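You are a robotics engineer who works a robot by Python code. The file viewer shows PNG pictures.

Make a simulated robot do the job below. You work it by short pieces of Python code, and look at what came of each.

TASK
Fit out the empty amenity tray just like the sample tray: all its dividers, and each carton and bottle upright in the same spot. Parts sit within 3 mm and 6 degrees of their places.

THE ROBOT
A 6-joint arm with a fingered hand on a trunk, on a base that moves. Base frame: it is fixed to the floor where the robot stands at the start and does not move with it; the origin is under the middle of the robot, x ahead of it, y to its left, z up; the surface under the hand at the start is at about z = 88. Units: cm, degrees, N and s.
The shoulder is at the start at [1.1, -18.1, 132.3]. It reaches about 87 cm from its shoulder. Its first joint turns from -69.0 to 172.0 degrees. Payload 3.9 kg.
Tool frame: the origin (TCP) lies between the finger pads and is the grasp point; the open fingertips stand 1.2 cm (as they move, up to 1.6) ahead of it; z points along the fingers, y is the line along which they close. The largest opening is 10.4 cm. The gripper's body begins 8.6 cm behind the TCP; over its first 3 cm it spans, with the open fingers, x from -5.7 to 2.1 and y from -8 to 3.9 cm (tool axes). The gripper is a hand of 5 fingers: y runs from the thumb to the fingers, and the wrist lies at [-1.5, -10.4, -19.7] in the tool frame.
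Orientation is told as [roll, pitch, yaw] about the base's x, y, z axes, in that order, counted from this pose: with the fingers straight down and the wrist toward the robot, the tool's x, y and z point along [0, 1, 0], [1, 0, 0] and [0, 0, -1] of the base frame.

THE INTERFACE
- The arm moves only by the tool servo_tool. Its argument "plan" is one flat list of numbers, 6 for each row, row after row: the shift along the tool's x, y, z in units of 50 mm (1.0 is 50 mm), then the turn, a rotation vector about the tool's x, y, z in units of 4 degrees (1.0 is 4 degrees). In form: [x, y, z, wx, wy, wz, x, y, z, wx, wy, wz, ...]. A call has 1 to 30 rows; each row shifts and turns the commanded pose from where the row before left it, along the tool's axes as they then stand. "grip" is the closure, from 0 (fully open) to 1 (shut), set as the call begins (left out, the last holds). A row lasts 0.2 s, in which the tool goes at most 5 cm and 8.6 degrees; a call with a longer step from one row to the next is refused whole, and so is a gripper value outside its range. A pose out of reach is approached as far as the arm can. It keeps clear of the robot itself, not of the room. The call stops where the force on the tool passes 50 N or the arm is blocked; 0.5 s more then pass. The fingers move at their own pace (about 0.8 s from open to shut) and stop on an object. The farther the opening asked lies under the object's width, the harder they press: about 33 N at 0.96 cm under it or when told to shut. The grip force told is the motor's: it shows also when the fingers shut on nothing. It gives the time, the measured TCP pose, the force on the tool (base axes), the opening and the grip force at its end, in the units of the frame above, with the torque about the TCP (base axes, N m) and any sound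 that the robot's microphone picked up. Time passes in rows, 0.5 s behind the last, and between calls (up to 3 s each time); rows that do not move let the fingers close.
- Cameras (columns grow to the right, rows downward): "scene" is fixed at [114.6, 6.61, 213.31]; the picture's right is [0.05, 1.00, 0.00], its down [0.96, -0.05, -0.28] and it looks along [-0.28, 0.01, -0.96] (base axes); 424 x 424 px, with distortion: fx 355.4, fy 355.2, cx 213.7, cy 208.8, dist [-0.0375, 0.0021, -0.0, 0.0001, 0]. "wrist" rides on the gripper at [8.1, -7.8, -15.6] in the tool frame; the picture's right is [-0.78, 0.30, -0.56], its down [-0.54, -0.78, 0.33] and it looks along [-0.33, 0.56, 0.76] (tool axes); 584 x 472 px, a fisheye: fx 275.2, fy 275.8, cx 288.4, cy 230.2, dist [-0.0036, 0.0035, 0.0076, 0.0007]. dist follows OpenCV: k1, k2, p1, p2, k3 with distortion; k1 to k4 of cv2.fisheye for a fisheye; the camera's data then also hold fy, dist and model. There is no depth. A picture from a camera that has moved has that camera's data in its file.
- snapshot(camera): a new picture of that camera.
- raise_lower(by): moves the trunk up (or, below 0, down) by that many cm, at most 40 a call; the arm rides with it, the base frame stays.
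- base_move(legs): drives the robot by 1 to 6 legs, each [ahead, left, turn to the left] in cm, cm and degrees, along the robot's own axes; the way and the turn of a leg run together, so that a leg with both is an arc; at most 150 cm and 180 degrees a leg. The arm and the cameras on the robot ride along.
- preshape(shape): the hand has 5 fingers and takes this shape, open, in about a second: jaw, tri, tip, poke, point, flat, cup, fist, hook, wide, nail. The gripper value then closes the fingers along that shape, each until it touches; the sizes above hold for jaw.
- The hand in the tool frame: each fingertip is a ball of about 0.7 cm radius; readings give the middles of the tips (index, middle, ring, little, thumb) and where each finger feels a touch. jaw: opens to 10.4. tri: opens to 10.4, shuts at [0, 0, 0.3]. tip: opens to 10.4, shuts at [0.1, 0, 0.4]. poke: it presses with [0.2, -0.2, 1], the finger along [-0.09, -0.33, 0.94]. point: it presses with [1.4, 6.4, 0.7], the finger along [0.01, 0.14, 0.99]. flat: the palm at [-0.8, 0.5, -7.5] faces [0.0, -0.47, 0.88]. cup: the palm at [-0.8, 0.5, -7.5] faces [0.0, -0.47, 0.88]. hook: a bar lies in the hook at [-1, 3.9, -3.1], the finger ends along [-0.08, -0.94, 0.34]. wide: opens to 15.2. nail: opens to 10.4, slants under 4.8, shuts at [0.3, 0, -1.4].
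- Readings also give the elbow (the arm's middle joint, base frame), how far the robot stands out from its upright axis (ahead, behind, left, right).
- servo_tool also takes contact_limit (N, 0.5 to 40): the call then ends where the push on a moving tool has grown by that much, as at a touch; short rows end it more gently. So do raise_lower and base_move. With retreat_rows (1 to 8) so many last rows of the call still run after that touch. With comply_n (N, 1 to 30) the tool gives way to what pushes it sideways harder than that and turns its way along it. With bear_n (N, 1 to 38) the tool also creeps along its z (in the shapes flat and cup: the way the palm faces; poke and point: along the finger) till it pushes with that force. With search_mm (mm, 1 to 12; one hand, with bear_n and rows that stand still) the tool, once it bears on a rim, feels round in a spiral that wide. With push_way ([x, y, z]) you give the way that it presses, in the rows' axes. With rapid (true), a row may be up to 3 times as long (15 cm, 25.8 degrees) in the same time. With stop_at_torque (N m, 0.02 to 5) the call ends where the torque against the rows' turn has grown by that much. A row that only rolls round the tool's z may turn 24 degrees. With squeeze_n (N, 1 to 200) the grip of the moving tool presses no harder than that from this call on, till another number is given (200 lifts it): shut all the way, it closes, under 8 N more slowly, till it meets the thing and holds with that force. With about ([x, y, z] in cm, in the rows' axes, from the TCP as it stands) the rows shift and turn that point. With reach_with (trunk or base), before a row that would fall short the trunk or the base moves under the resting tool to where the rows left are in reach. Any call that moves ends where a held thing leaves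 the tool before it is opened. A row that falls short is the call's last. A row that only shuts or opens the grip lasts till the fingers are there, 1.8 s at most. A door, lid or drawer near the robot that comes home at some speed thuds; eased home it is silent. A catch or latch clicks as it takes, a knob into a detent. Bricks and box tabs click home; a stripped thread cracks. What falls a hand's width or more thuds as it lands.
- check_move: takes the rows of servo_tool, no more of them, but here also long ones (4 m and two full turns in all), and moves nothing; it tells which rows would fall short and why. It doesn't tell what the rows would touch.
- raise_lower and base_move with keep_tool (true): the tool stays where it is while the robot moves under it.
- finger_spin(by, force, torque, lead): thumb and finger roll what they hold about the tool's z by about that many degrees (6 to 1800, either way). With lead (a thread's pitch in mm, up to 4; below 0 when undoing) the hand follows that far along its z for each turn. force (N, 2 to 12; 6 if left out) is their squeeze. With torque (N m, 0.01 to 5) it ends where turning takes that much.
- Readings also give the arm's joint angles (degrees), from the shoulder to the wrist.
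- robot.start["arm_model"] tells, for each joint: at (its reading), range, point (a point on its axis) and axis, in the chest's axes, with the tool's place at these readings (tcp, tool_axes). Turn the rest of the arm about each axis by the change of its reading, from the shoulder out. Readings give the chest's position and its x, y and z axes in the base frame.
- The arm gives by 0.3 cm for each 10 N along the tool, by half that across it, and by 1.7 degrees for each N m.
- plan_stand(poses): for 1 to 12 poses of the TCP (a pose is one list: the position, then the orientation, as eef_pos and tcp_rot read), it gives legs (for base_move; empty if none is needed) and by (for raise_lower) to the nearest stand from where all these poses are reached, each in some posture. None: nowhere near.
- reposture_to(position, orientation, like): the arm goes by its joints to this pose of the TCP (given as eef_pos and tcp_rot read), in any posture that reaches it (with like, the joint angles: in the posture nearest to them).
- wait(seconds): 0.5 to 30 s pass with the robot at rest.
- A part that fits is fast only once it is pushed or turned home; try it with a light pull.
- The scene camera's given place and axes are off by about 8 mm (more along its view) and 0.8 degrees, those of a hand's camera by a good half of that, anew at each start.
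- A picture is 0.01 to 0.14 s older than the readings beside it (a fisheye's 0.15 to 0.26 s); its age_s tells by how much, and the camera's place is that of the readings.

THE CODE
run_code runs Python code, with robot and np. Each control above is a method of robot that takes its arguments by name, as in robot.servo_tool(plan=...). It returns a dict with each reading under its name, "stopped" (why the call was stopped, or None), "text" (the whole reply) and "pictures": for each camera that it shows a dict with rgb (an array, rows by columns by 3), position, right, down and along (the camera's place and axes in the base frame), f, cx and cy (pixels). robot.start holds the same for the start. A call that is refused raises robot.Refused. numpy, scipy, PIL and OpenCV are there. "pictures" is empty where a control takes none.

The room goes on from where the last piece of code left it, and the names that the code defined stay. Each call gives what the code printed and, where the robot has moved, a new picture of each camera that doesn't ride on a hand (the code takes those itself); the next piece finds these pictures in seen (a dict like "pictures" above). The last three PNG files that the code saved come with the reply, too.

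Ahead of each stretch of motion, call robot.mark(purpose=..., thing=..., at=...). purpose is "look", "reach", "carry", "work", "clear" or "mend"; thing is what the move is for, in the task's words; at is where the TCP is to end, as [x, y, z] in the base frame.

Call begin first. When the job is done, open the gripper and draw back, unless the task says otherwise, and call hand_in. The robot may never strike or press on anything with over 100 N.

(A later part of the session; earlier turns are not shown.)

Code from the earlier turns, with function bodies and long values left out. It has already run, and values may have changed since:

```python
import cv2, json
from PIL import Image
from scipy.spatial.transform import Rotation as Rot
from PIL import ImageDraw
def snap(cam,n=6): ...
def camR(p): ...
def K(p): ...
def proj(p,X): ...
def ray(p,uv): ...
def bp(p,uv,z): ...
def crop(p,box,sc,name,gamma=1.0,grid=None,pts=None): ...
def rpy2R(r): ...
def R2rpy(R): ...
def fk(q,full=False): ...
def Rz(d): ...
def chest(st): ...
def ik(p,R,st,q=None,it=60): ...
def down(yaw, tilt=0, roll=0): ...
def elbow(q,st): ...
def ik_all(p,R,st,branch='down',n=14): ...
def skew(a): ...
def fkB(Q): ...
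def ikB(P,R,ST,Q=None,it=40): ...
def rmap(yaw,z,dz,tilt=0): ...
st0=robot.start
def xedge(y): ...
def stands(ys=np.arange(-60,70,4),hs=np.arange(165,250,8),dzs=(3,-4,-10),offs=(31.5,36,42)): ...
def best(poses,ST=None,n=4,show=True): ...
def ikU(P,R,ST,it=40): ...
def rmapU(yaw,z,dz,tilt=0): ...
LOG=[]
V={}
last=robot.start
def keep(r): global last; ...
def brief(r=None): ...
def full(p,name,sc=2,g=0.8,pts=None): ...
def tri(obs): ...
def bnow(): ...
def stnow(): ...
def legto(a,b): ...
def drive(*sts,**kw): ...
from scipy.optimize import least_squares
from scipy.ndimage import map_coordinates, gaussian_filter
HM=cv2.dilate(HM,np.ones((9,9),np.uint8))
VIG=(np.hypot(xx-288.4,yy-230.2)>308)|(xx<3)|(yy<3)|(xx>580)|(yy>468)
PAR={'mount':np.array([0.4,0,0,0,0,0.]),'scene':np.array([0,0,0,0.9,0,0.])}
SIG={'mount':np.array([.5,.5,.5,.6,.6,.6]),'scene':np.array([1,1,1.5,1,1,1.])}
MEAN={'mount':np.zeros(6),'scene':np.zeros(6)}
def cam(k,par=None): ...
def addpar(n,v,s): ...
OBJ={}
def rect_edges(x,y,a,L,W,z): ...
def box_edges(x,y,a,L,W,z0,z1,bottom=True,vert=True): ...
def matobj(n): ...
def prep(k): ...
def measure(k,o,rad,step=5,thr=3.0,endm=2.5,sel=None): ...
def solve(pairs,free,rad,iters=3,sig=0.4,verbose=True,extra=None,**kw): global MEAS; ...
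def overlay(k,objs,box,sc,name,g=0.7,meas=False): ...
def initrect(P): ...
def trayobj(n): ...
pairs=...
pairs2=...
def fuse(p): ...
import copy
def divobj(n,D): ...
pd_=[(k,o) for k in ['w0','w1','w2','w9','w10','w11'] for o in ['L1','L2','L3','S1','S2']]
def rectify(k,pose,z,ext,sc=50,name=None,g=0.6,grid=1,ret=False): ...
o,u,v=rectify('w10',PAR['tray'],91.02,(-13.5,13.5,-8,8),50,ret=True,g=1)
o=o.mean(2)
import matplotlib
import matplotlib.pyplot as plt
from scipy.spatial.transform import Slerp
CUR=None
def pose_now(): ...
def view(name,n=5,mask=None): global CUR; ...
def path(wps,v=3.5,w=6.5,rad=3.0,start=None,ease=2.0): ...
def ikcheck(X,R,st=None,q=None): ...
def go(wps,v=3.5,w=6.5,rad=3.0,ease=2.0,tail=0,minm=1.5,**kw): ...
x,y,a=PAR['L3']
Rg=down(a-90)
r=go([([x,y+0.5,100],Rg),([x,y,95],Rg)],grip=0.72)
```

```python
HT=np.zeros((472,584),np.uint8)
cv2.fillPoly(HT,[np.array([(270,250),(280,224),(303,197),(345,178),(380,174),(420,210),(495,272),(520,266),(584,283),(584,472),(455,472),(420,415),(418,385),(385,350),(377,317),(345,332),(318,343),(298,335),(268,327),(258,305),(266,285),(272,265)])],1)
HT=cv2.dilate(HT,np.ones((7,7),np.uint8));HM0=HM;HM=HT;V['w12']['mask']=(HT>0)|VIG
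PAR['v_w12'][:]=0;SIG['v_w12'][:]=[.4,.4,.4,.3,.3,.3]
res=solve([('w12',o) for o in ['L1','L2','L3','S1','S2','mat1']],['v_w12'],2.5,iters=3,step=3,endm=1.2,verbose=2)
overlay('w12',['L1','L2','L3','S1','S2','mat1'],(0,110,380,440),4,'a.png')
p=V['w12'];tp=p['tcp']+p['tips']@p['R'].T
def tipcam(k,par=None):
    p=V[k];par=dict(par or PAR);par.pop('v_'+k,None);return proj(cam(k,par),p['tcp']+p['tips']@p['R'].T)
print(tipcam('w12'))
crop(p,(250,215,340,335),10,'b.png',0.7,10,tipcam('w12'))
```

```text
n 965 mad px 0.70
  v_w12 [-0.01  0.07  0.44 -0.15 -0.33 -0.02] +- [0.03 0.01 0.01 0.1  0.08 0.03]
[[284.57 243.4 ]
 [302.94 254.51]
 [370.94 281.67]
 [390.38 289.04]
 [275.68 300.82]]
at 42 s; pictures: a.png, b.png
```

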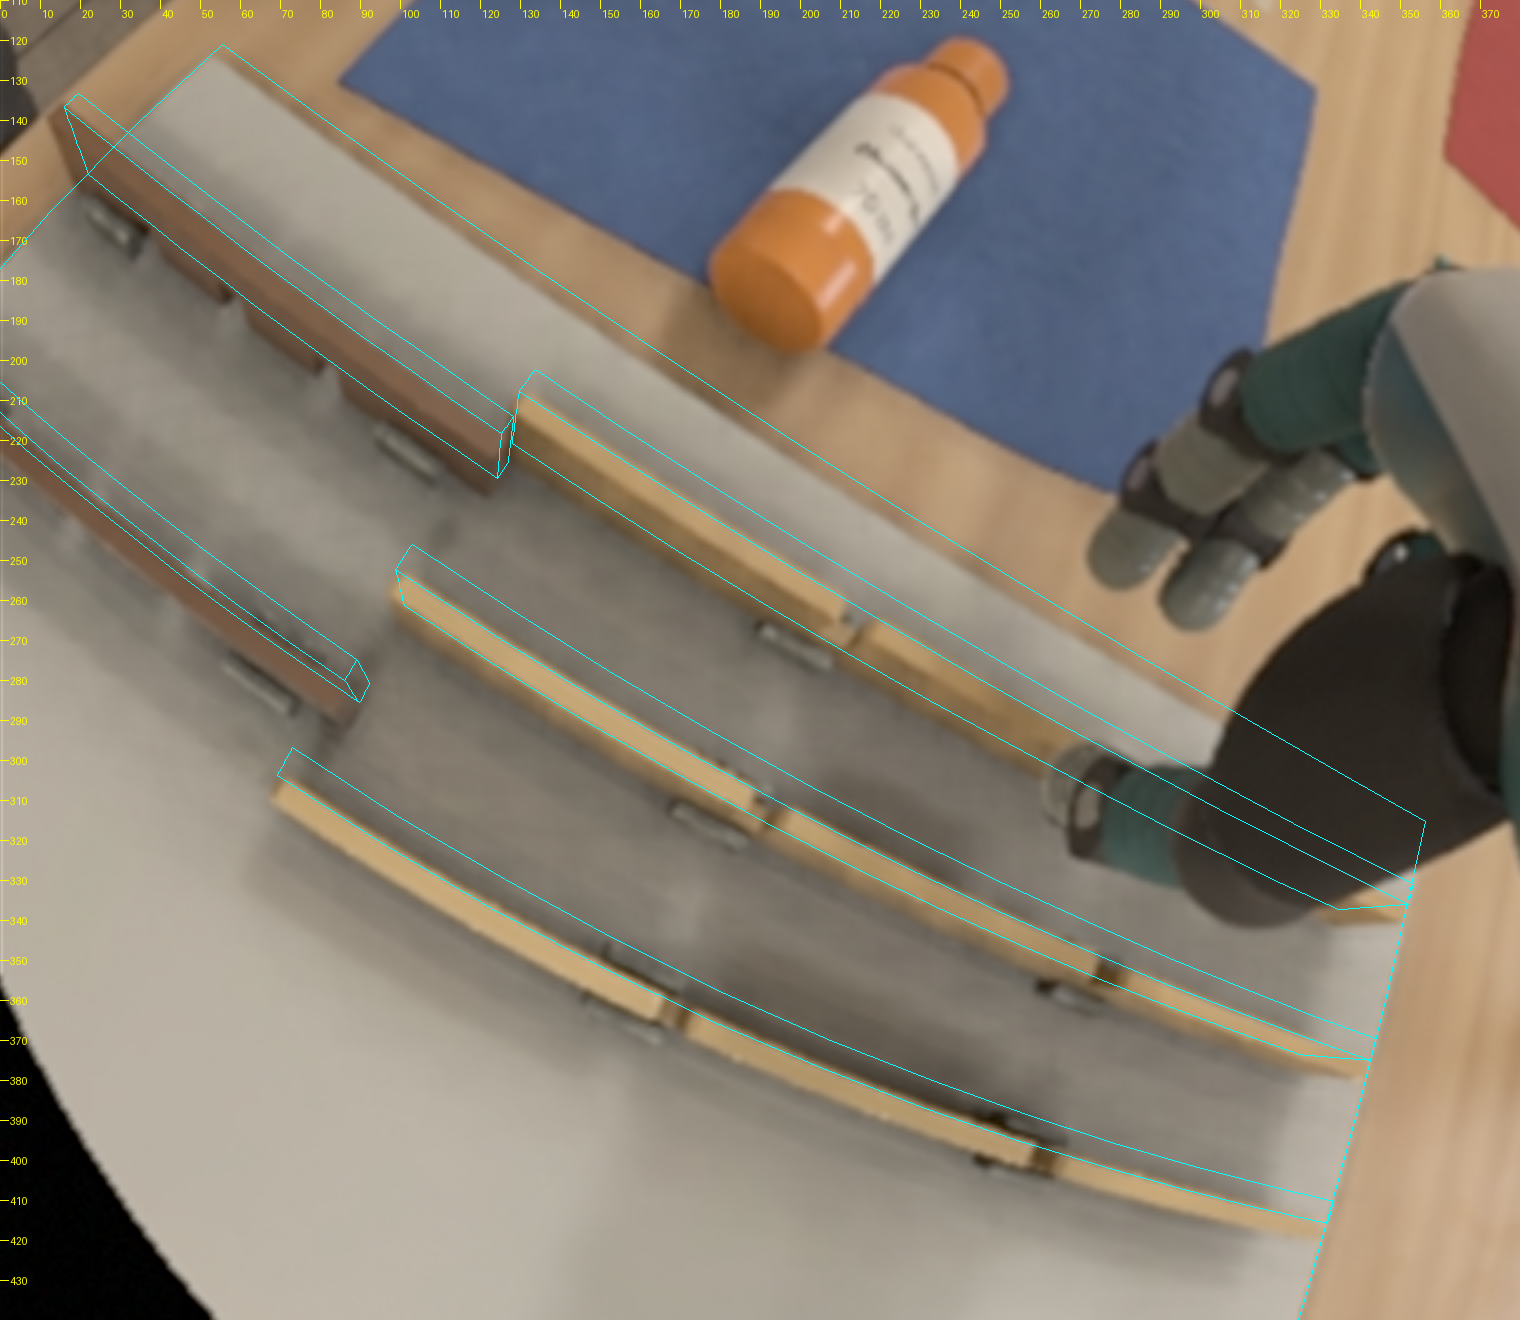

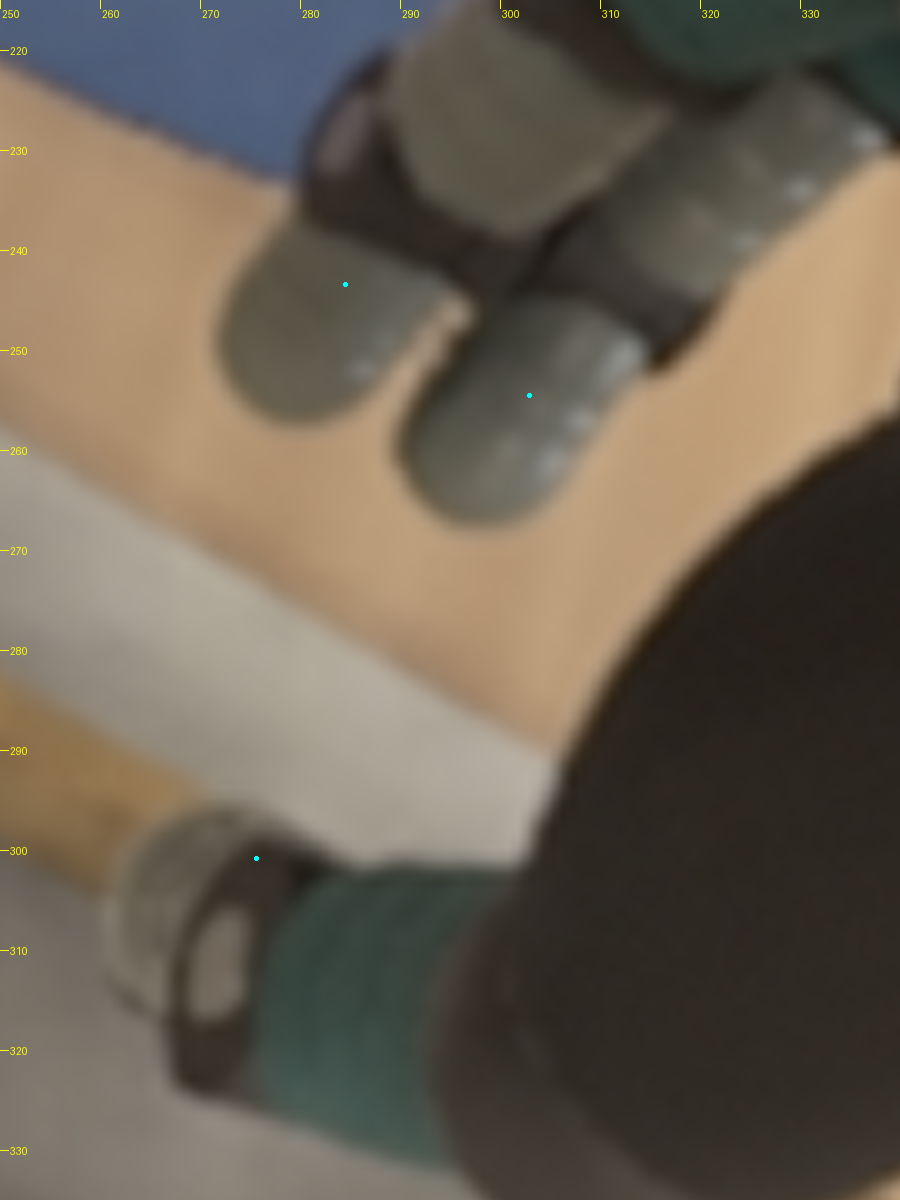

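```python
def ptfit(k,Xs,uvs,free):
    x0=np.concatenate([PAR[n] for n in free]);ix=np.cumsum([0]+[len(PAR[n]) for n in free]);mu=np.concatenate([MEAN[n] for n in free]);sg=np.concatenate([SIG[n] for n in free])
    def f(x):
        par=dict(PAR);par.update({n:x[ix[i]:ix[i+1]] for i,n in enumerate(free)})
        return np.r_[(proj(cam(k,par),Xs(par) if callable(Xs) else Xs)-uvs).ravel()/0.7,(x-mu)/sg]
    S=least_squares(f,x0);PAR.update({n:S.x[ix[i]:ix[i+1]] for i,n in enumerate(free)});print([(n,PAR[n].round(2)) for n in free],(S.fun[:2*len(uvs)]*.7).round(1))
def ends(n,D): x,y,a=PAR[n];d=Rz(a)[:,0]*PAR[D][0]/2;c=np.array([x,y,PAR[D][3]]);return [c+d,c-d]
Xs=np.array([*ends('L1','LD'),*ends('L2','LD'),ends('L3','LD')[0],ends('S2','SD')[0]])
ptfit('w12',Xs,np.array([(69.5,307),(331,417.5),(99,256),(342,377.5),(130.5,210),(14,137.5)]),['v_w12'])
res=solve([('w12',o) for o in ['L1','L2','L3','S1','S2','mat1']],['v_w12'],1.5,iters=3,step=3,endm=1.2,verbose=2)
TIPOBS={'w12':([0,1,4],[(280.2,248.7),(298.2,259.3),(271.3,306.5)]),'w11':([0,1,2],[(297,212),(312.5,223.5),(330,231.7)])}
def tipres(par): return np.concatenate([(tipcam(k,par)[i]-uv).ravel()/0.8 for k,(i,uv) in TIPOBS.items()])
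bakP=copy.deepcopy(PAR)
allp=pairs+pairs2+pd_+[('w12',o) for o in ['L1','L2','L3','S1','S2','mat1']]
WV=[k for k in V if k!='s0']
res=solve(allp,['mount','scene','mat1','mat2','tray','trayD','samp','L1','L2','L3','S1','S2','LD','SD']+['v_'+k for k in WV],1.5,iters=2,verbose=2,extra=tipres,step=6)
print(tipres(PAR)*.8)
```

```text
[('v_w12', array([ 0.22, -0.41,  0.43,  0.04,  0.25,  0.02]))] [ 0.   0.3  0.2  0.3  0.  -0.7  0.1 -0.2 -0.4  0.1  0.3  0.2]
n 974 mad px 0.31
  v_w12 [ 0.21 -0.44  0.42  0.21  0.09 -0.04] +- [0.02 0.01 0.01 0.09 0.06 0.02]
n 3531 mad px 0.18
  mount [ 0.23  0.15 -0.6  -0.27  0.28  0.31] +- [0.03 0.03 0.05 0.04 0.05 0.04]
  scene [ 0.28  0.18  0.56  1.05 -0.41  0.21] +- [0.35 0.5  0.16 0.22 0.14 0.06]
  mat1 [ 78.7  -19.75   4.64  38.98  31.99  88.66] +- [0.04 0.04 0.06 0.04 0.04 0.06]
  mat2 [72.43 57.23  4.69 39.15 32.17 88.67] +- [0.03 0.03 0.06 0.04 0.03 0.06]
  tray [83.98 13.54 11.55] +- [0.03 0.03 0.09]
  trayD [25.16 14.19 91.55] +- [0.03 0.02 0.05]
  samp [ 45.3   15.16 -85.2 ] +- [0.03 0.03 0.08]
  L1 [ 74.13 -24.25   4.51] +- [0.05 0.04 0.08]
  L2 [ 74.5  -28.45   4.6 ] +- [0.05 0.04 0.08]
  L3 [ 74.79 -32.65   4.63] +- [0.05 0.05 0.09]
  S1 [ 92.22 -24.75   4.47] +- [0.06 0.05 0.18]
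  S2 [ 92.68 -30.25   4.61] +- [0.06 0.05 0.13]
  LD [23.68  0.53 88.71 91.34] +- [0.05 0.01 0.07 0.06]
  SD [12.7   0.47 88.69 91.15] +- [0.06 0.01 0.07 0.07]
  v_w0 [ 0.06 -0.28 -0.06  0.06  0.14 -0.05] +- [0.06 0.08 0.1  0.14 0.11 0.08]
  v_w1 [ 0.05 -0.15 -0.07 -0.24  0.01 -0.07] +- [0.04 0.04 0.04 0.07 0.07 0.05]
  v_w2 [-0.   -0.09 -0.01 -0.06 -0.    0.04] +- [0.03 0.03 0.03 0.05 0.06 0.05]
  v_w3 [-0.03  0.04 -0.01 -0.01  0.03  0.07] +- [0.03 0.04 0.04 0.06 0.07 0.05]
  v_w4 [ 0.03  0.04 -0.03  0.04 -0.03  0.02] +- [0.04 0.04 0.04 0.08 0.09 0.07]
  v_w5 [ 0.04 -0.01  0.03 -0.02 -0.12 -0.05] +- [0.05 0.05 0.05 0.08 0.06 0.07]
  v_w6 [-0.02  0.04  0.07 -0.07 -0.1   0.02] +- [0.04 0.04 0.04 0.07 0.06 0.06]
  v_w7 [-0.08 -0.02  0.02 -0.02  0.12  0.  ] +- [0.04 0.04 0.03 0.07 0.07 0.06]
  v_w8 [ 0.07 -0.1   0.02 -0.15 -0.06  0.06] +- [0.04 0.04 0.04 0.06 0.07 0.06]
  v_w9 [-0.01  0.1   0.02 -0.02 -0.1  -0.08] +- [0.04 0.03 0.03 0.05 0.07 0.05]
  v_w10 [-0.01  0.08 -0.07 -0.04  0.03  0.04] +- [0.04 0.03 0.03 0.06 0.06 0.05]
  v_w11 [-0.04  0.08 -0.04  0.01  0.02 -0.1 ] +- [0.04 0.04 0.03 0.07 0.06 0.05]
  v_w12 [ 0.16 -0.35  0.37  0.23  0.12  0.01] +- [0.06 0.05 0.04 0.15 0.11 0.07]
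[ 0.57 -1.87  0.73 -1.67  0.43 -3.17 -0.14  0.18 -0.88 -0.71 -1.22 -0.15]
at 42 s; pictures: none, as the robot has not moved
```

```python
def fkw(r):
    fp,fR=fk(np.array(r['joint angles']));cR=np.array(r['chest axes']).T;u,s,vt=np.linalg.svd(cR@fR);return cR@fp+r['chest position'],u@vt
for r in LOG[-4:]:
    p_,R_=fkw(r);print((p_-r['eef_pos']).round(2),np.degrees(Rot.from_matrix(R_@rpy2R(r['tcp_rot']).T).as_rotvec()).round(2))
p=V['w12'];print(p['raw'][3].T@(p['raw'][0]-p['raw'][2]))
addpar('intr',[0,0,0,0],[.02,2,2,.02])
_cam=cam
def cam(k,par=None):
    par=par or PAR;c=_cam(k,par)
    if c['model']=='fisheye':
        i=par['intr'];c['f']=c['f']*(1+i[0]);c['fy']=c['fy']*(1+i[0]);c['cx']=c['cx']+i[1];c['cy']=c['cy']+i[2];c['dist']=c['dist']+np.array([i[3],0,0,0])
    return c
res=solve(allp,['intr','mount','scene','mat1','mat2','tray','trayD','samp','L1','L2','L3','S1','S2','LD','SD']+['v_'+k for k in WV],1.5,iters=2,verbose=2,extra=tipres,step=6)
print(PAR['intr'].round(4).tolist(),tipres(PAR)*.8)
```

```text
[ 0.19 -0.29  0.26] [0.21 0.01 0.08]
[ 0.13 -0.38  0.23] [ 0.11  0.07 -0.06]
[ 0.08 -0.48  0.23] [0.14 0.15 0.03]
[ 0.21 -0.39  0.24] [0.17 0.17 0.09]
[  8.16  -7.68 -15.61]
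n 3534 mad px 0.19
  intr [-0.   -0.12 -1.29  0.  ] +- [0.   0.52 0.6  0.  ]
  mount [ 0.26  0.11 -0.4  -0.1   0.17  0.34] +- [0.03 0.03 0.09 0.12 0.11 0.05]
  scene [ 0.27  0.09  0.61  1.   -0.41  0.21] +- [0.35 0.5  0.16 0.22 0.14 0.06]
  mat1 [ 78.69 -19.77   4.62  38.98  32.    88.59] +- [0.04 0.04 0.06 0.04 0.04 0.06]
  mat2 [72.42 57.23  4.69 39.15 32.16 88.6 ] +- [0.03 0.03 0.06 0.04 0.03 0.06]
  tray [83.96 13.52 11.53] +- [0.03 0.03 0.09]
  trayD [25.15 14.18 91.48] +- [0.03 0.02 0.06]
  samp [ 45.3   15.18 -85.18] +- [0.03 0.03 0.08]
  L1 [ 74.12 -24.28   4.44] +- [0.05 0.04 0.08]
  L2 [ 74.49 -28.47   4.54] +- [0.05 0.04 0.08]
  L3 [ 74.79 -32.67   4.58] +- [0.05 0.05 0.09]
  S1 [ 92.22 -24.78   4.46] +- [0.06 0.05 0.18]
  S2 [ 92.69 -30.28   4.63] +- [0.06 0.05 0.13]
  LD [23.7   0.53 88.63 91.27] +- [0.05 0.01 0.07 0.07]
  SD [12.7   0.47 88.62 91.1 ] +- [0.06 0.01 0.08 0.07]
  v_w0 [ 0.03 -0.28 -0.05  0.06  0.14 -0.08] +- [0.06 0.08 0.1  0.15 0.12 0.09]
  v_w1 [ 0.06 -0.15 -0.06 -0.23  0.01 -0.06] +- [0.04 0.04 0.04 0.07 0.07 0.05]
  v_w2 [ 0.   -0.08 -0.01 -0.06  0.    0.06] +- [0.03 0.03 0.03 0.05 0.07 0.05]
  v_w3 [-0.03  0.05 -0.02 -0.    0.03  0.08] +- [0.03 0.04 0.04 0.06 0.07 0.05]
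  v_w4 [ 0.02  0.05 -0.02  0.07 -0.02  0.03] +- [0.04 0.04 0.04 0.08 0.09 0.07]
  v_w5 [ 0.03 -0.01  0.03 -0.01 -0.12 -0.05] +- [0.05 0.05 0.05 0.08 0.06 0.07]
  v_w6 [-0.03  0.03  0.06 -0.08 -0.09  0.02] +- [0.04 0.04 0.04 0.07 0.06 0.06]
  v_w7 [-0.07 -0.01  0.01 -0.01  0.14  0.01] +- [0.04 0.04 0.03 0.07 0.07 0.06]
  v_w8 [ 0.06 -0.11  0.02 -0.15 -0.04  0.07] +- [0.04 0.04 0.04 0.06 0.07 0.06]
  v_w9 [-0.    0.1   0.03 -0.01 -0.1  -0.11] +- [0.04 0.03 0.03 0.05 0.07 0.05]
  v_w10 [-0.01  0.07 -0.07 -0.04  0.04  0.03] +- [0.04 0.03 0.03 0.06 0.06 0.05]
  v_w11 [-0.04  0.07 -0.02  0.01  0.   -0.11] +- [0.04 0.04 0.03 0.07 0.07 0.05]
  v_w12 [ 0.19 -0.3   0.4   0.2   0.14  0.02] +- [0.06 0.06 0.04 0.15 0.11 0.07]
[-0.0043, -0.1168, -1.2926, 0.0027] [ 0.5  -1.6   0.78 -1.38  0.29 -2.51 -0.11  0.21 -0.76 -0.66 -1.02 -0.09]
at 42 s; pictures: none, as the robot has not moved
```

```python
PAR['intr'][:]=0
def jac(r):
    fp,fR,pts,axs=fk(np.array(r['joint angles']),True);cR=np.array(r['chest axes']).T
    return np.vstack([cR@np.cross(axs,fp-pts).T*np.pi/180,cR@axs.T])   # cm/deg, deg/deg
for k in WV:
    r=min([st0]+LOG,key=lambda r:np.linalg.norm(np.array(r['eef_pos'])-V[k]['raw'][2]));V[k]['J']=jac(r);V[k]['rd']=r
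addpar('dq',np.zeros(6),0.6)
def cam(k,par=None):
    par=par or PAR;p=V[k];c=dict(p);R=camR(p)
    m=par['scene'] if p['model']!='fisheye' else par['mount']
    pos=p['position']+R@m[:3];R=R@Rot.from_rotvec(np.radians(m[3:])).as_matrix()
    d=par.get('v_'+k)
    if d is not None:
        d=d+p['J']@par['dq']
        Rd=Rot.from_rotvec(np.radians(d[3:])).as_matrix();pos=p['tcp']+Rd@(pos-p['tcp'])+d[:3];R=Rd@R
        c['tcp']=p['tcp']+d[:3];c['R']=Rd@p['R']
    c['position']=pos;c['right'],c['down'],c['along']=R.T;return c
for k in ('w0','w12'): SIG['v_'+k][:]=[.06,.06,.06,.1,.1,.1]
res=solve(allp,['dq','mount','scene','mat1','mat2','tray','trayD','samp','L1','L2','L3','S1','S2','LD','SD']+['v_'+k for k in WV],1.5,iters=2,verbose=2,extra=tipres,step=6)
print(tipres(PAR)*.8)
for k in ('w0','w11','w12'): print(k,V[k]['J']@PAR['dq'])
```

```text
n 3429 mad px 0.20
  dq [-0.21  0.03  0.41 -0.16 -0.59  0.04] +- [0.08 0.06 0.13 0.12 0.15 0.34]
  mount [ 0.13  0.21 -0.01 -0.02  0.62  0.55] +- [0.05 0.06 0.09 0.14 0.11 0.32]
  scene [-0.04 -0.2   0.94  0.82 -0.28  0.19] +- [0.35 0.51 0.17 0.22 0.15 0.06]
  mat1 [ 78.7  -19.82   4.63  38.91  31.91  88.12] +- [0.03 0.03 0.06 0.04 0.04 0.11]
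  mat2 [72.42 57.24  4.71 39.06 32.06 88.23] +- [0.03 0.03 0.06 0.04 0.03 0.11]
  tray [83.97 13.43 11.54] +- [0.03 0.03 0.09]
  trayD [25.17 14.18 91.07] +- [0.03 0.02 0.11]
  samp [ 45.34  15.18 -85.23] +- [0.03 0.03 0.08]
  L1 [ 74.06 -24.31   4.61] +- [0.05 0.03 0.07]
  L2 [ 74.44 -28.46   4.64] +- [0.05 0.03 0.07]
  L3 [ 74.76 -32.62   4.63] +- [0.05 0.04 0.09]
  S1 [ 92.13 -24.77   4.42] +- [0.06 0.04 0.18]
  S2 [ 92.58 -30.24   4.6 ] +- [0.05 0.05 0.12]
  LD [23.54  0.52 88.33 90.92] +- [0.05 0.01 0.11 0.11]
  SD [12.7   0.47 88.27 90.74] +- [0.05 0.01 0.12 0.11]
  v_w0 [ 0.01 -0.06  0.    0.09  0.08 -0.  ] +- [0.05 0.05 0.06 0.09 0.09 0.09]
  v_w1 [ 0.02 -0.04 -0.06 -0.23  0.   -0.09] +- [0.04 0.04 0.04 0.07 0.07 0.06]
  v_w2 [ 0.02  0.06 -0.14  0.07  0.02  0.09] +- [0.03 0.04 0.03 0.05 0.07 0.05]
  v_w3 [-0.04 -0.01  0.02  0.   -0.01  0.04] +- [0.03 0.04 0.04 0.06 0.07 0.06]
  v_w4 [ 0.04  0.01 -0.    0.   -0.05 -0.01] +- [0.04 0.04 0.04 0.07 0.08 0.07]
  v_w5 [ 0.04 -0.01  0.03 -0.01 -0.16 -0.04] +- [0.05 0.05 0.05 0.07 0.06 0.07]
  v_w6 [-0.04  0.04  0.07 -0.07 -0.1   0.04] +- [0.04 0.04 0.04 0.07 0.06 0.06]
  v_w7 [-0.12 -0.01 -0.   -0.01  0.18 -0.01] +- [0.04 0.04 0.03 0.07 0.07 0.06]
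  v_w8 [ 0.07 -0.08  0.02 -0.14 -0.04  0.07] +- [0.04 0.04 0.04 0.06 0.07 0.06]
  v_w9 [-0.    0.07  0.01 -0.08 -0.09 -0.07] +- [0.04 0.04 0.04 0.05 0.07 0.05]
  v_w10 [-0.    0.08 -0.05 -0.06  0.02  0.01] +- [0.04 0.03 0.03 0.05 0.06 0.05]
  v_w11 [-0.02  0.07 -0.08  0.05  0.07 -0.1 ] +- [0.04 0.04 0.03 0.07 0.06 0.05]
  v_w12 [ 0.04 -0.2   0.25  0.08  0.07  0.04] +- [0.05 0.04 0.04 0.09 0.08 0.06]
[ 0.18 -0.94  0.87 -0.51  0.15 -0.43 -0.37  0.17 -0.73 -0.49 -0.66  0.23]
w0 [-0.26  0.09 -0.23 -0.35  0.34  0.03]
w11 [ 0.22  0.18 -0.07  0.48 -0.2   0.15]
w12 [ 0.15  0.19 -0.02  0.3  -0.21  0.21]
at 42 s; pictures: none, as the robot has not moved
```

```python
def circ(k,c0,r0,a0,a1):
    sm=prep(k);c=np.array(c0,float);r=r0
    for it in range(4):
        an=np.radians(np.linspace(a0,a1,25));s=np.arange(-2.5,2.51,0.2);d=np.c_[np.cos(an),np.sin(an)]
        G=c+(r+s)[None,:,None]*d[:,None];pr=np.stack([map_coordinates(ch,[G[...,1],G[...,0]],order=1) for ch in sm],-1)
        g=np.linalg.norm(pr[:,4:]-pr[:,:-4],axis=-1);w=np.clip(g-0.7*g.max(1,keepdims=True),0,None);P=c+(r+(w*s[2:-2]).sum(1)/w.sum(1))[:,None]*d
        S=least_squares(lambda x:np.r_[np.linalg.norm(P-x[:2],axis=1)-x[2],(x[2]-r0)*0.5],[*c,r],loss='soft_l1',f_scale=.3);c,r=S.x[:2],S.x[2]
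    return c.round(2),round(r,2)
print(circ('w12',(280.2,248.7),8.5,40,220),circ('w12',(298.2,259.3),8.3,30,210),circ('w12',(271.3,306.5),11,150,290))
for k in ('w0','w11','w6'): print(circ(k,(297,212),7.7,70,230),circ(k,(312.5,223.5),7.6,60,200),circ(k,(330,231.7),7.4,60,210),circ(k,(255,356.5),11.5,150,255))
crop(V['w0'],(235,325,295,380),14,'a.png',0.7,10)
```

```text
(array([280.24, 248.89]), np.float64(8.63)) (array([298.29, 259.29]), np.float64(8.58)) (array([272.67, 306.17]), np.float64(10.49))
(array([297.02, 212.99]), np.float64(7.35)) (array([312.15, 223.75]), np.float64(7.59)) (array([329.27, 232.27]), np.float64(7.2)) (array([256.14, 356.96]), np.float64(13.06))
(array([297.35, 212.28]), np.float64(7.71)) (array([312.15, 223.72]), np.float64(7.4)) (array([328.18, 233.29]), np.float64(6.03)) (array([256.08, 356.87]), np.float64(12.88))
(array([297.42, 212.41]), np.float64(7.91)) (array([312.45, 223.55]), np.float64(7.96)) (array([329.77, 232.32]), np.float64(7.68)) (array([255.29, 356.62]), np.float64(12.24))
at 42 s; pictures: a.png
```

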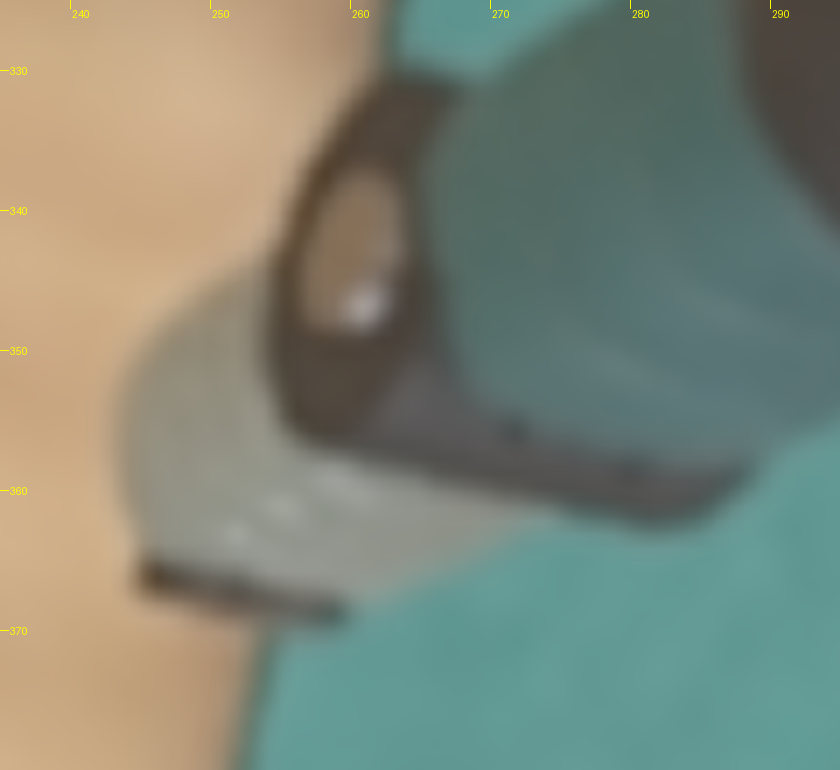

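```python
TIPOBS={'w12':([0,1,4],[(280.24,248.89),(298.29,259.29),(272.3,306.3)]),'w11':([0,1,2,4],[(297.3,212.4),(312.3,223.7),(329.7,232.3),(255.5,356.7)])}
PAR['dq'][:]=0
for r0 in ([-0.25,0.28,0.31],[-0.02,0.62,0.55]):
    def f(m):
        par=dict(PAR);par['mount']=m;return np.r_[tipres(par),(m[3:]-r0)/0.15]
    S=least_squares(f,PAR['mount']);print(S.x.round(2),(S.fun[:14]*.8).round(1),np.sqrt(np.diag(np.linalg.inv(S.jac.T@S.jac))).round(2))
    PAR['mount']=S.x.copy();SIG['v_w12'][:]=[1,1,1,.15,.15,.3]
    for it in range(1):
        ptfit('w12',np.array([*ends('L1','LD'),*ends('L2','LD'),ends('L3','LD')[0],ends('S2','SD')[0]]),np.array([(69.5,307),(331,417.5),(99,256),(342,377.5),(130.5,210),(14,137.5)]),['v_w12'])
        res=solve([('w12',o) for o in ['L1','L2','L3','S1','S2','mat1']],['v_w12'],1.5,iters=2,step=3,endm=1.2,verbose=2)
    c=cam('w12');print('L3 top centre in tool',c['R'].T@(np.r_[PAR['L3'][:2],PAR['LD'][3]]-c['tcp']),c['R'].T@Rz(PAR['L3'][2])[:,0])
overlay('w12',['L1','L2','L3','S1','S2','mat1'],(0,110,380,440),4,'a.png')
```

```text
[ 0.19  0.06 -0.3  -0.28  0.32  0.39] [ 0.8 -0.5  1.1 -0.1 -0.3 -0.5 -0.1  0.7 -0.1  0.1 -0.2  0.3 -1.   0.2] [0.06 0.06 0.11 0.15 0.14 0.14]
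[('v_w12', array([ 0.06, -0.14,  0.04,  0.  ,  0.03,  0.17]))] [ 0.5  0.2  0.2  0.2  0.  -0.5 -0.1 -0.1 -0.6  0.1 -0.   0.1]
n 995 mad px 0.13
  v_w12 [ 0.07 -0.16 -0.    0.09 -0.06  0.17] +- [0.02 0.01 0.01 0.07 0.05 0.02]
L3 top centre in tool [ 0.08 -0.18  4.03] [1.   0.01 0.  ]
[ 0.09  0.15 -0.27 -0.04  0.62  0.57] [ 0.7 -0.6  1.1 -0.1 -0.1 -0.5 -0.4  0.6 -0.4  0.  -0.4  0.2 -0.5  0.4] [0.06 0.06 0.11 0.15 0.14 0.14]
[('v_w12', array([ 0.08, -0.09,  0.12,  0.01,  0.04,  0.26]))] [ 0.4  0.2  0.4  0.2  0.1 -0.5 -0.2 -0.1 -0.6  0.2 -0.   0.1]
n 989 mad px 0.13
  v_w12 [ 0.09 -0.13  0.05  0.39 -0.06  0.27] +- [0.02 0.01 0.01 0.07 0.05 0.02]
L3 top centre in tool [ 0.05 -0.14  4.08] [1.   0.01 0.  ]
at 42 s; pictures: a.png
```

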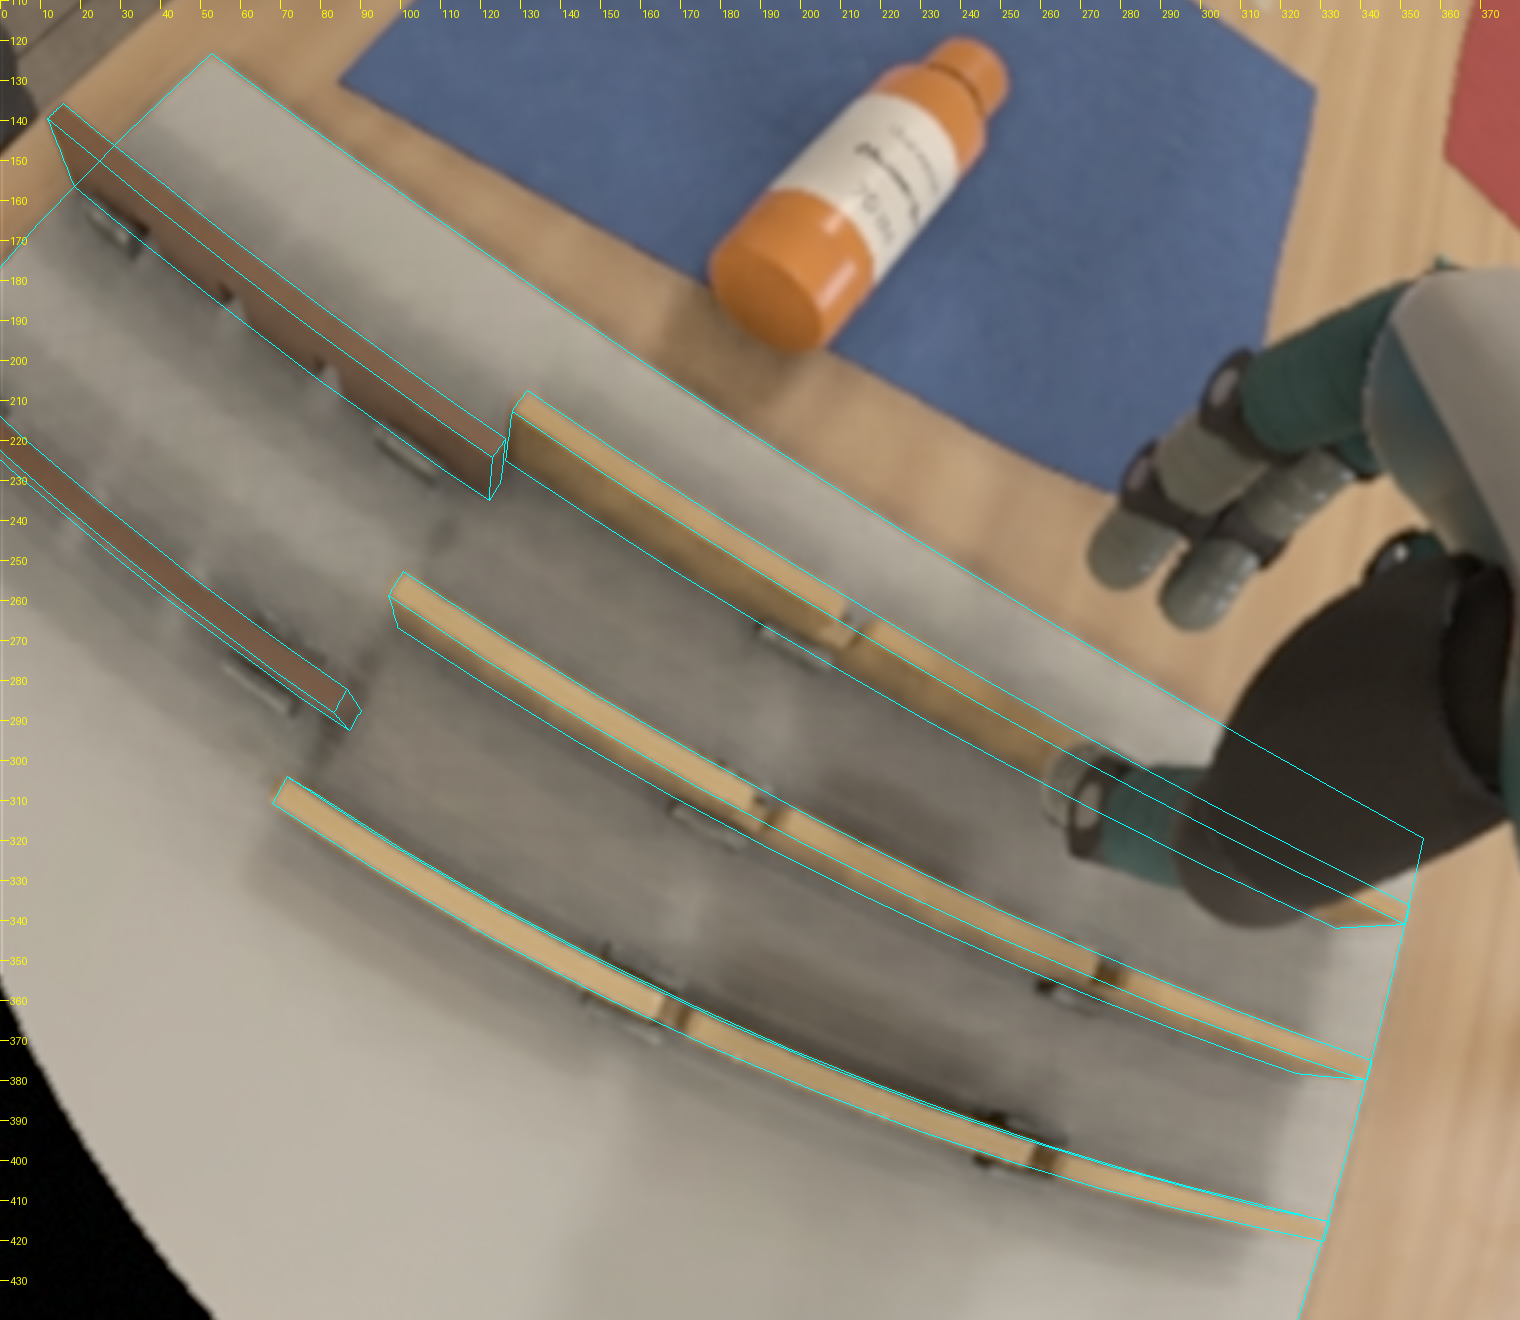

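```python
PAR['mount']=np.array([0.14,0.1,-0.29,-0.15,0.47,0.48])
def rel(dp,rv=(0,0,0)):
    p,R=pose_now();return (p+R@np.array(dp,float),R@Rot.from_rotvec(np.radians(rv)).as_matrix())
def grip(g,n=1,**kw):
    r=keep(robot.servo_tool(plan=[0.]*(6*n),grip=g,**kw));brief();print('   tips',r['fingertips'],[l for l in r['text'].split('\n') if 'touch' in l or 'sound' in l or 'feel' in l]);return r
go([rel([0.07,-0.16,4.4],[0,0,0.4])],v=1.5)
r=grip(1.0,squeeze_n=20);print(r['text'])
view('w13');crop(V['w13'],(60,150,400,400),4,'a.png',0.7,10)
```

```text
t 42.8 pos [74.65, -32.58, 90.57] rot [0.1, 0.1, -85.5] F [0.9, 1.0, 0.4] M [0.0, 0.04, -0.05] gap 2.71 gf 0.0 q [52.4, -6.7, 0.0, 37.0, 31.5, -79.0, -75.8] base [134.18, -20.65, -162.8]  
   rows 5 margin 16 off [-0.03 -0.09  0.02] [-0.05 -0.12  0.09]
t 44.5 pos [74.67, -32.56, 90.55] rot [0.1, 0.1, -85.7] F [-0.6, -0.5, -0.4] M [-0.05, 0.03, -0.08] gap 0.0 gf 20.4 q [52.3, -6.7, 0.0, 37.2, 31.4, -79.1, -75.7] base [134.18, -20.65, -162.8]  
   tips [[1.13, 0.52, 0.41], [-0.81, 0.62, 0.33], [-2.47, -0.63, -5.99], [-3.6, -0.75, -6.56], [0.0, -0.96, 0.24]] ['touch: [[1.14, 0.05, 0.37], [-0.83, 0.1, 0.2], -, -, [0.18, -0.4, 0.33]]']
clock: 44.5
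eef_pos: [74.67, -32.56, 90.55]
tcp_rot: [0.1, 0.1, -85.7]
contact_force: [-0.6, -0.5, -0.4]
mean force: [0.15, -0.05, -0.06]
moment: [-0.05, 0.03, -0.08]
finger_gap: 0.0
grasp_force: 20.4
shape: tri
fingertips: [[1.13, 0.52, 0.41], [-0.81, 0.62, 0.33], [-2.47, -0.63, -5.99], [-3.6, -0.75, -6.56], [0.0, -0.96, 0.24]]
touch: [[1.14, 0.05, 0.37], [-0.83, 0.1, 0.2], -, -, [0.18, -0.4, 0.33]]
joint angles: [52.3, -6.7, 0.0, 37.2, 31.4, -79.1, -75.7]
elbow: [102.55, -15.26, 117.5]
joints allow a turn about the tool's z of: [40.0, 0.0]
trunk travel left (down, up): [-45.3, 0.4]
robot x, y, heading: [134.18, -20.65, -162.8]
stands out: [67.0, 31.7, 29.5, 28.4]
chest position: [136.77, -19.68, 135.0]
chest axes: [[-0.9568, -0.2907, -0.0021], [0.2907, -0.9568, 0.0015], [-0.0025, 0.0008, 1.0]]
at 45 s; pictures: scene, a.png
```

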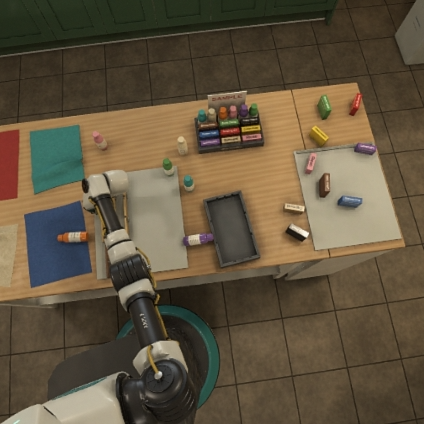

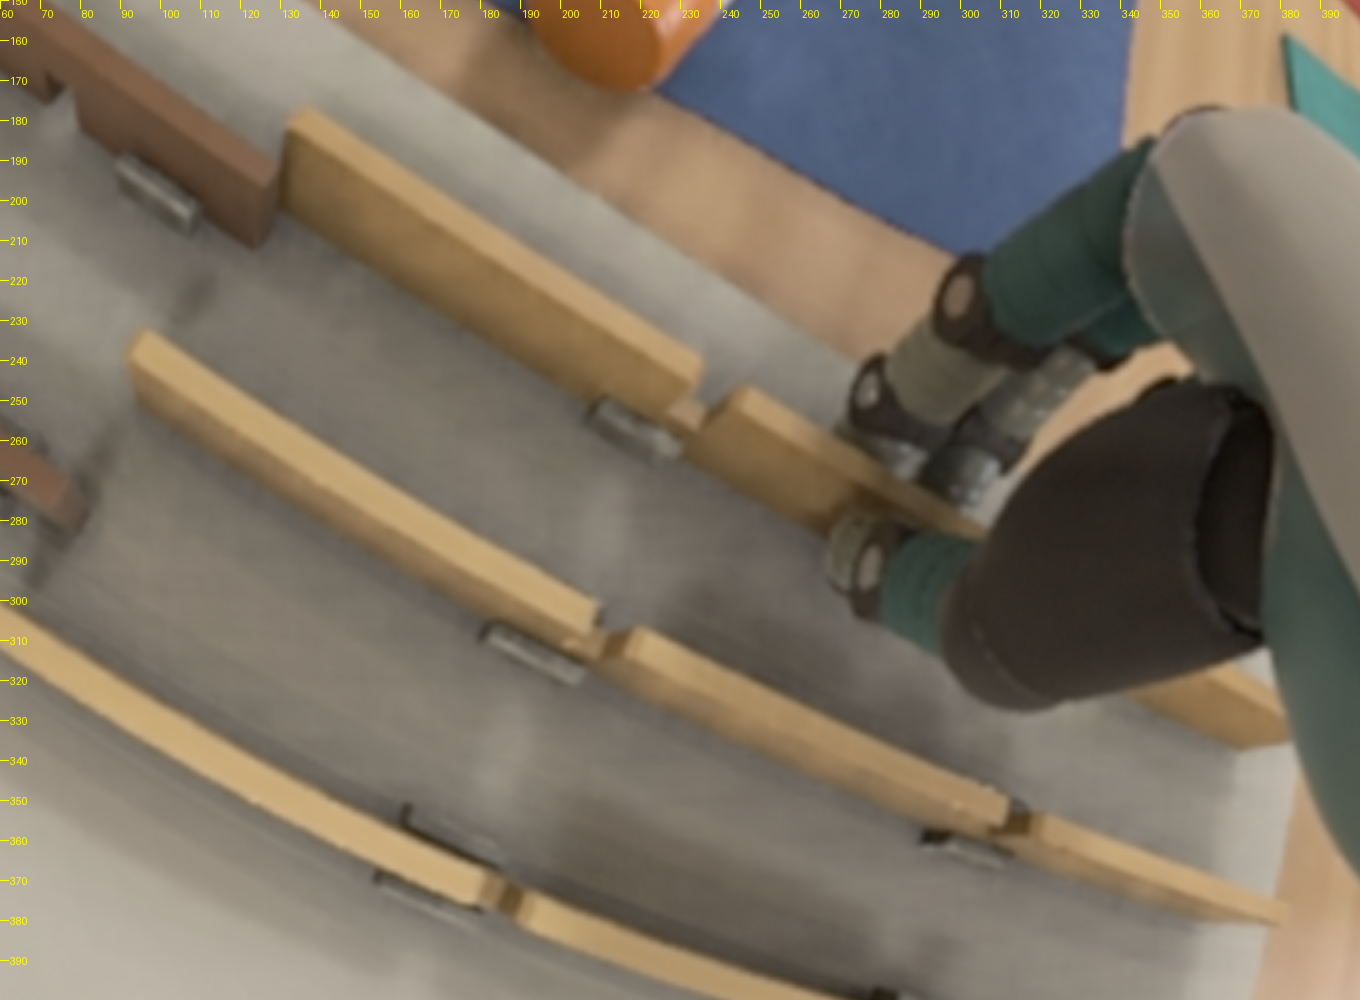

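```python
HC=np.zeros((472,584),np.uint8)
cv2.fillPoly(HC,[np.array([(270,250),(277,237),(293,214),(345,178),(380,174),(420,210),(495,272),(520,266),(584,283),(584,472),(455,472),(420,415),(418,385),(385,345),(377,312),(345,323),(315,329),(297,318),(274,305),(265,292),(268,277)])],1)
HC=cv2.dilate(HC,np.ones((5,5),np.uint8));V['w13']['mask']=(HC>0)|VIG
RH=np.array([[1,0,0],[0,-1,0],[0,0,-1.]])  # object axes (x long, z up) in the tool frame
def heldT(h): return h[:3],Rot.from_rotvec(np.radians(h[3:6])).as_matrix()@RH
def heldobj(k,hn,dims):
    def f(par):
        L,T,H=dims(par);E,N=box_edges(0,0,0,L,T,-H,0);t,R=heldT(par[hn]);c=cam(k,par)
        Rw=c['R']@R;return E@Rw.T+c['tcp']+c['R']@t,N@Rw.T
    return f
ldim=lambda par:(par['LD'][0],par['LD'][1],par['LD'][3]-par['LD'][2])
sdim=lambda par:(par['SD'][0],par['SD'][1],par['SD'][3]-par['SD'][2])
addpar('h',[0,-0.1,-0.35,0,0,0],[.5,.5,.5,3,2,3]);OBJ['h13']=heldobj('w13','h',ldim)
PAR['v_w13'][:]=PAR['v_w12'];SIG['v_w13'][:]=SIG['v_w12'][:]=[.3,.3,.3,.2,.2,.2]
res=solve([('w13',o) for o in ['L1','L2','S1','S2','mat1']],['v_w13'],2,iters=2,step=3,endm=1.5,verbose=2)
res=solve([('w13','h13')],['h'],3,iters=3,step=3,endm=1.5,verbose=2)
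res=solve([('w13',o) for o in ['L1','L2','S1','S2','mat1','h13']]+[('w12',o) for o in ['L1','L2','L3','S1','S2','mat1']],['h','v_w13','v_w12','LD','SD','L1','L2','L3','S1','S2'],1.5,iters=2,step=3,endm=1.5,verbose=2)
c=cam('w13');print('L3 top centre in tool',c['R'].T@(np.r_[PAR['L3'][:2],PAR['LD'][3]]-c['tcp']),(c['R'].T@Rz(PAR['L3'][2])[:,0]).round(4).tolist())
overlay('w13',['L1','L2','h13','S1','S2'],(0,130,400,440),4,'a.png')
```

```text
Traceback (most recent call last):
  File "code35", line 16, in <module>
    res=solve([('w13',o) for o in ['L1','L2','S1','S2','mat1']],['v_w13'],2,iters=2,step=3,endm=1.5,verbose=2)
  File "code19", line 72, in solve
    MEAS={(k,o):measure(k,o,rad,**kw) for k,o in pairs};MEAS={a:m for a,m in MEAS.items() if len(m)}
                ~~~~~~~^^^^^^^^^^^^^^
  File "code19", line 44, in measure
    c=cam(k);E,NN=OBJ[o](PAR);sm=prep(k);mask=V[k]['mask'];out=[]
  File "code31", line 15, in cam
    d=d+p['J']@par['dq']
        ~^^^^^
KeyError: 'J'
at 45 s; pictures: none, as the robot has not moved
```

```python
_view=view
def view(name,n=5,mask=None):
    p=_view(name,n,mask);p['J']=jac(last);p['rd']={k:v for k,v in last.items() if k!='pictures'};SIG['v_'+name][:]=[.3,.3,.3,.2,.2,.2];return p
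V['w13']['J']=jac(last)
res=solve([('w13',o) for o in ['L1','L2','S1','S2','mat1']],['v_w13'],2,iters=2,step=3,endm=1.5,verbose=2)
res=solve([('w13','h13')],['h'],3,iters=3,step=3,endm=1.5,verbose=2)
res=solve([('w13',o) for o in ['L1','L2','S1','S2','mat1','h13']]+[('w12',o) for o in ['L1','L2','L3','S1','S2','mat1']],['h','v_w13','v_w12','LD','SD','L1','L2','L3','S1','S2'],1.5,iters=2,step=3,endm=1.5,verbose=2)
c=cam('w13');print('L3 top centre in tool',c['R'].T@(np.r_[PAR['L3'][:2],PAR['LD'][3]]-c['tcp']),(c['R'].T@Rz(PAR['L3'][2])[:,0]).round(4).tolist())
overlay('w13',['L1','L2','h13','S1','S2'],(0,130,400,440),4,'a.png')
```

```text
n 911 mad px 0.15
  v_w13 [ 0.05 -0.2  -0.49  0.2  -0.05  0.23] +- [0.01 0.   0.01 0.07 0.04 0.02]
n 184 mad px 0.10
  h [ 0.3   0.08 -0.58  2.99 -1.71  0.22] +- [0.06 0.06 0.1  0.4  0.59 0.31]
n 2077 mad px 0.13
  h [ 0.15  0.12 -0.5   4.36 -0.94 -0.16] +- [0.08 0.07 0.13 0.56 0.59 0.31]
  v_w13 [ 0.08 -0.2  -0.49  0.16  0.04  0.15] +- [0.04 0.02 0.01 0.11 0.1  0.07]
  v_w12 [ 0.13 -0.14  0.03  0.24  0.08  0.15] +- [0.05 0.02 0.02 0.12 0.13 0.07]
  LD [23.76  0.52 88.24 90.72] +- [0.12 0.   0.1  0.09]
  SD [12.71  0.47 88.26 90.74] +- [0.08 0.01 0.11 0.09]
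  L1 [ 74.05 -24.3    4.52] +- [0.06 0.02 0.07]
  L2 [ 74.4  -28.5    4.58] +- [0.05 0.03 0.06]
  L3 [ 74.82 -32.69   4.62] +- [0.06 0.04 0.08]
  S1 [ 92.17 -24.78   4.37] +- [0.06 0.02 0.14]
  S2 [ 92.62 -30.25   4.6 ] +- [0.06 0.03 0.07]
L3 top centre in tool [ 0.06 -0.1  -0.6 ] [1.0, -0.0035, 0.0011]
at 45 s; pictures: a.png
```

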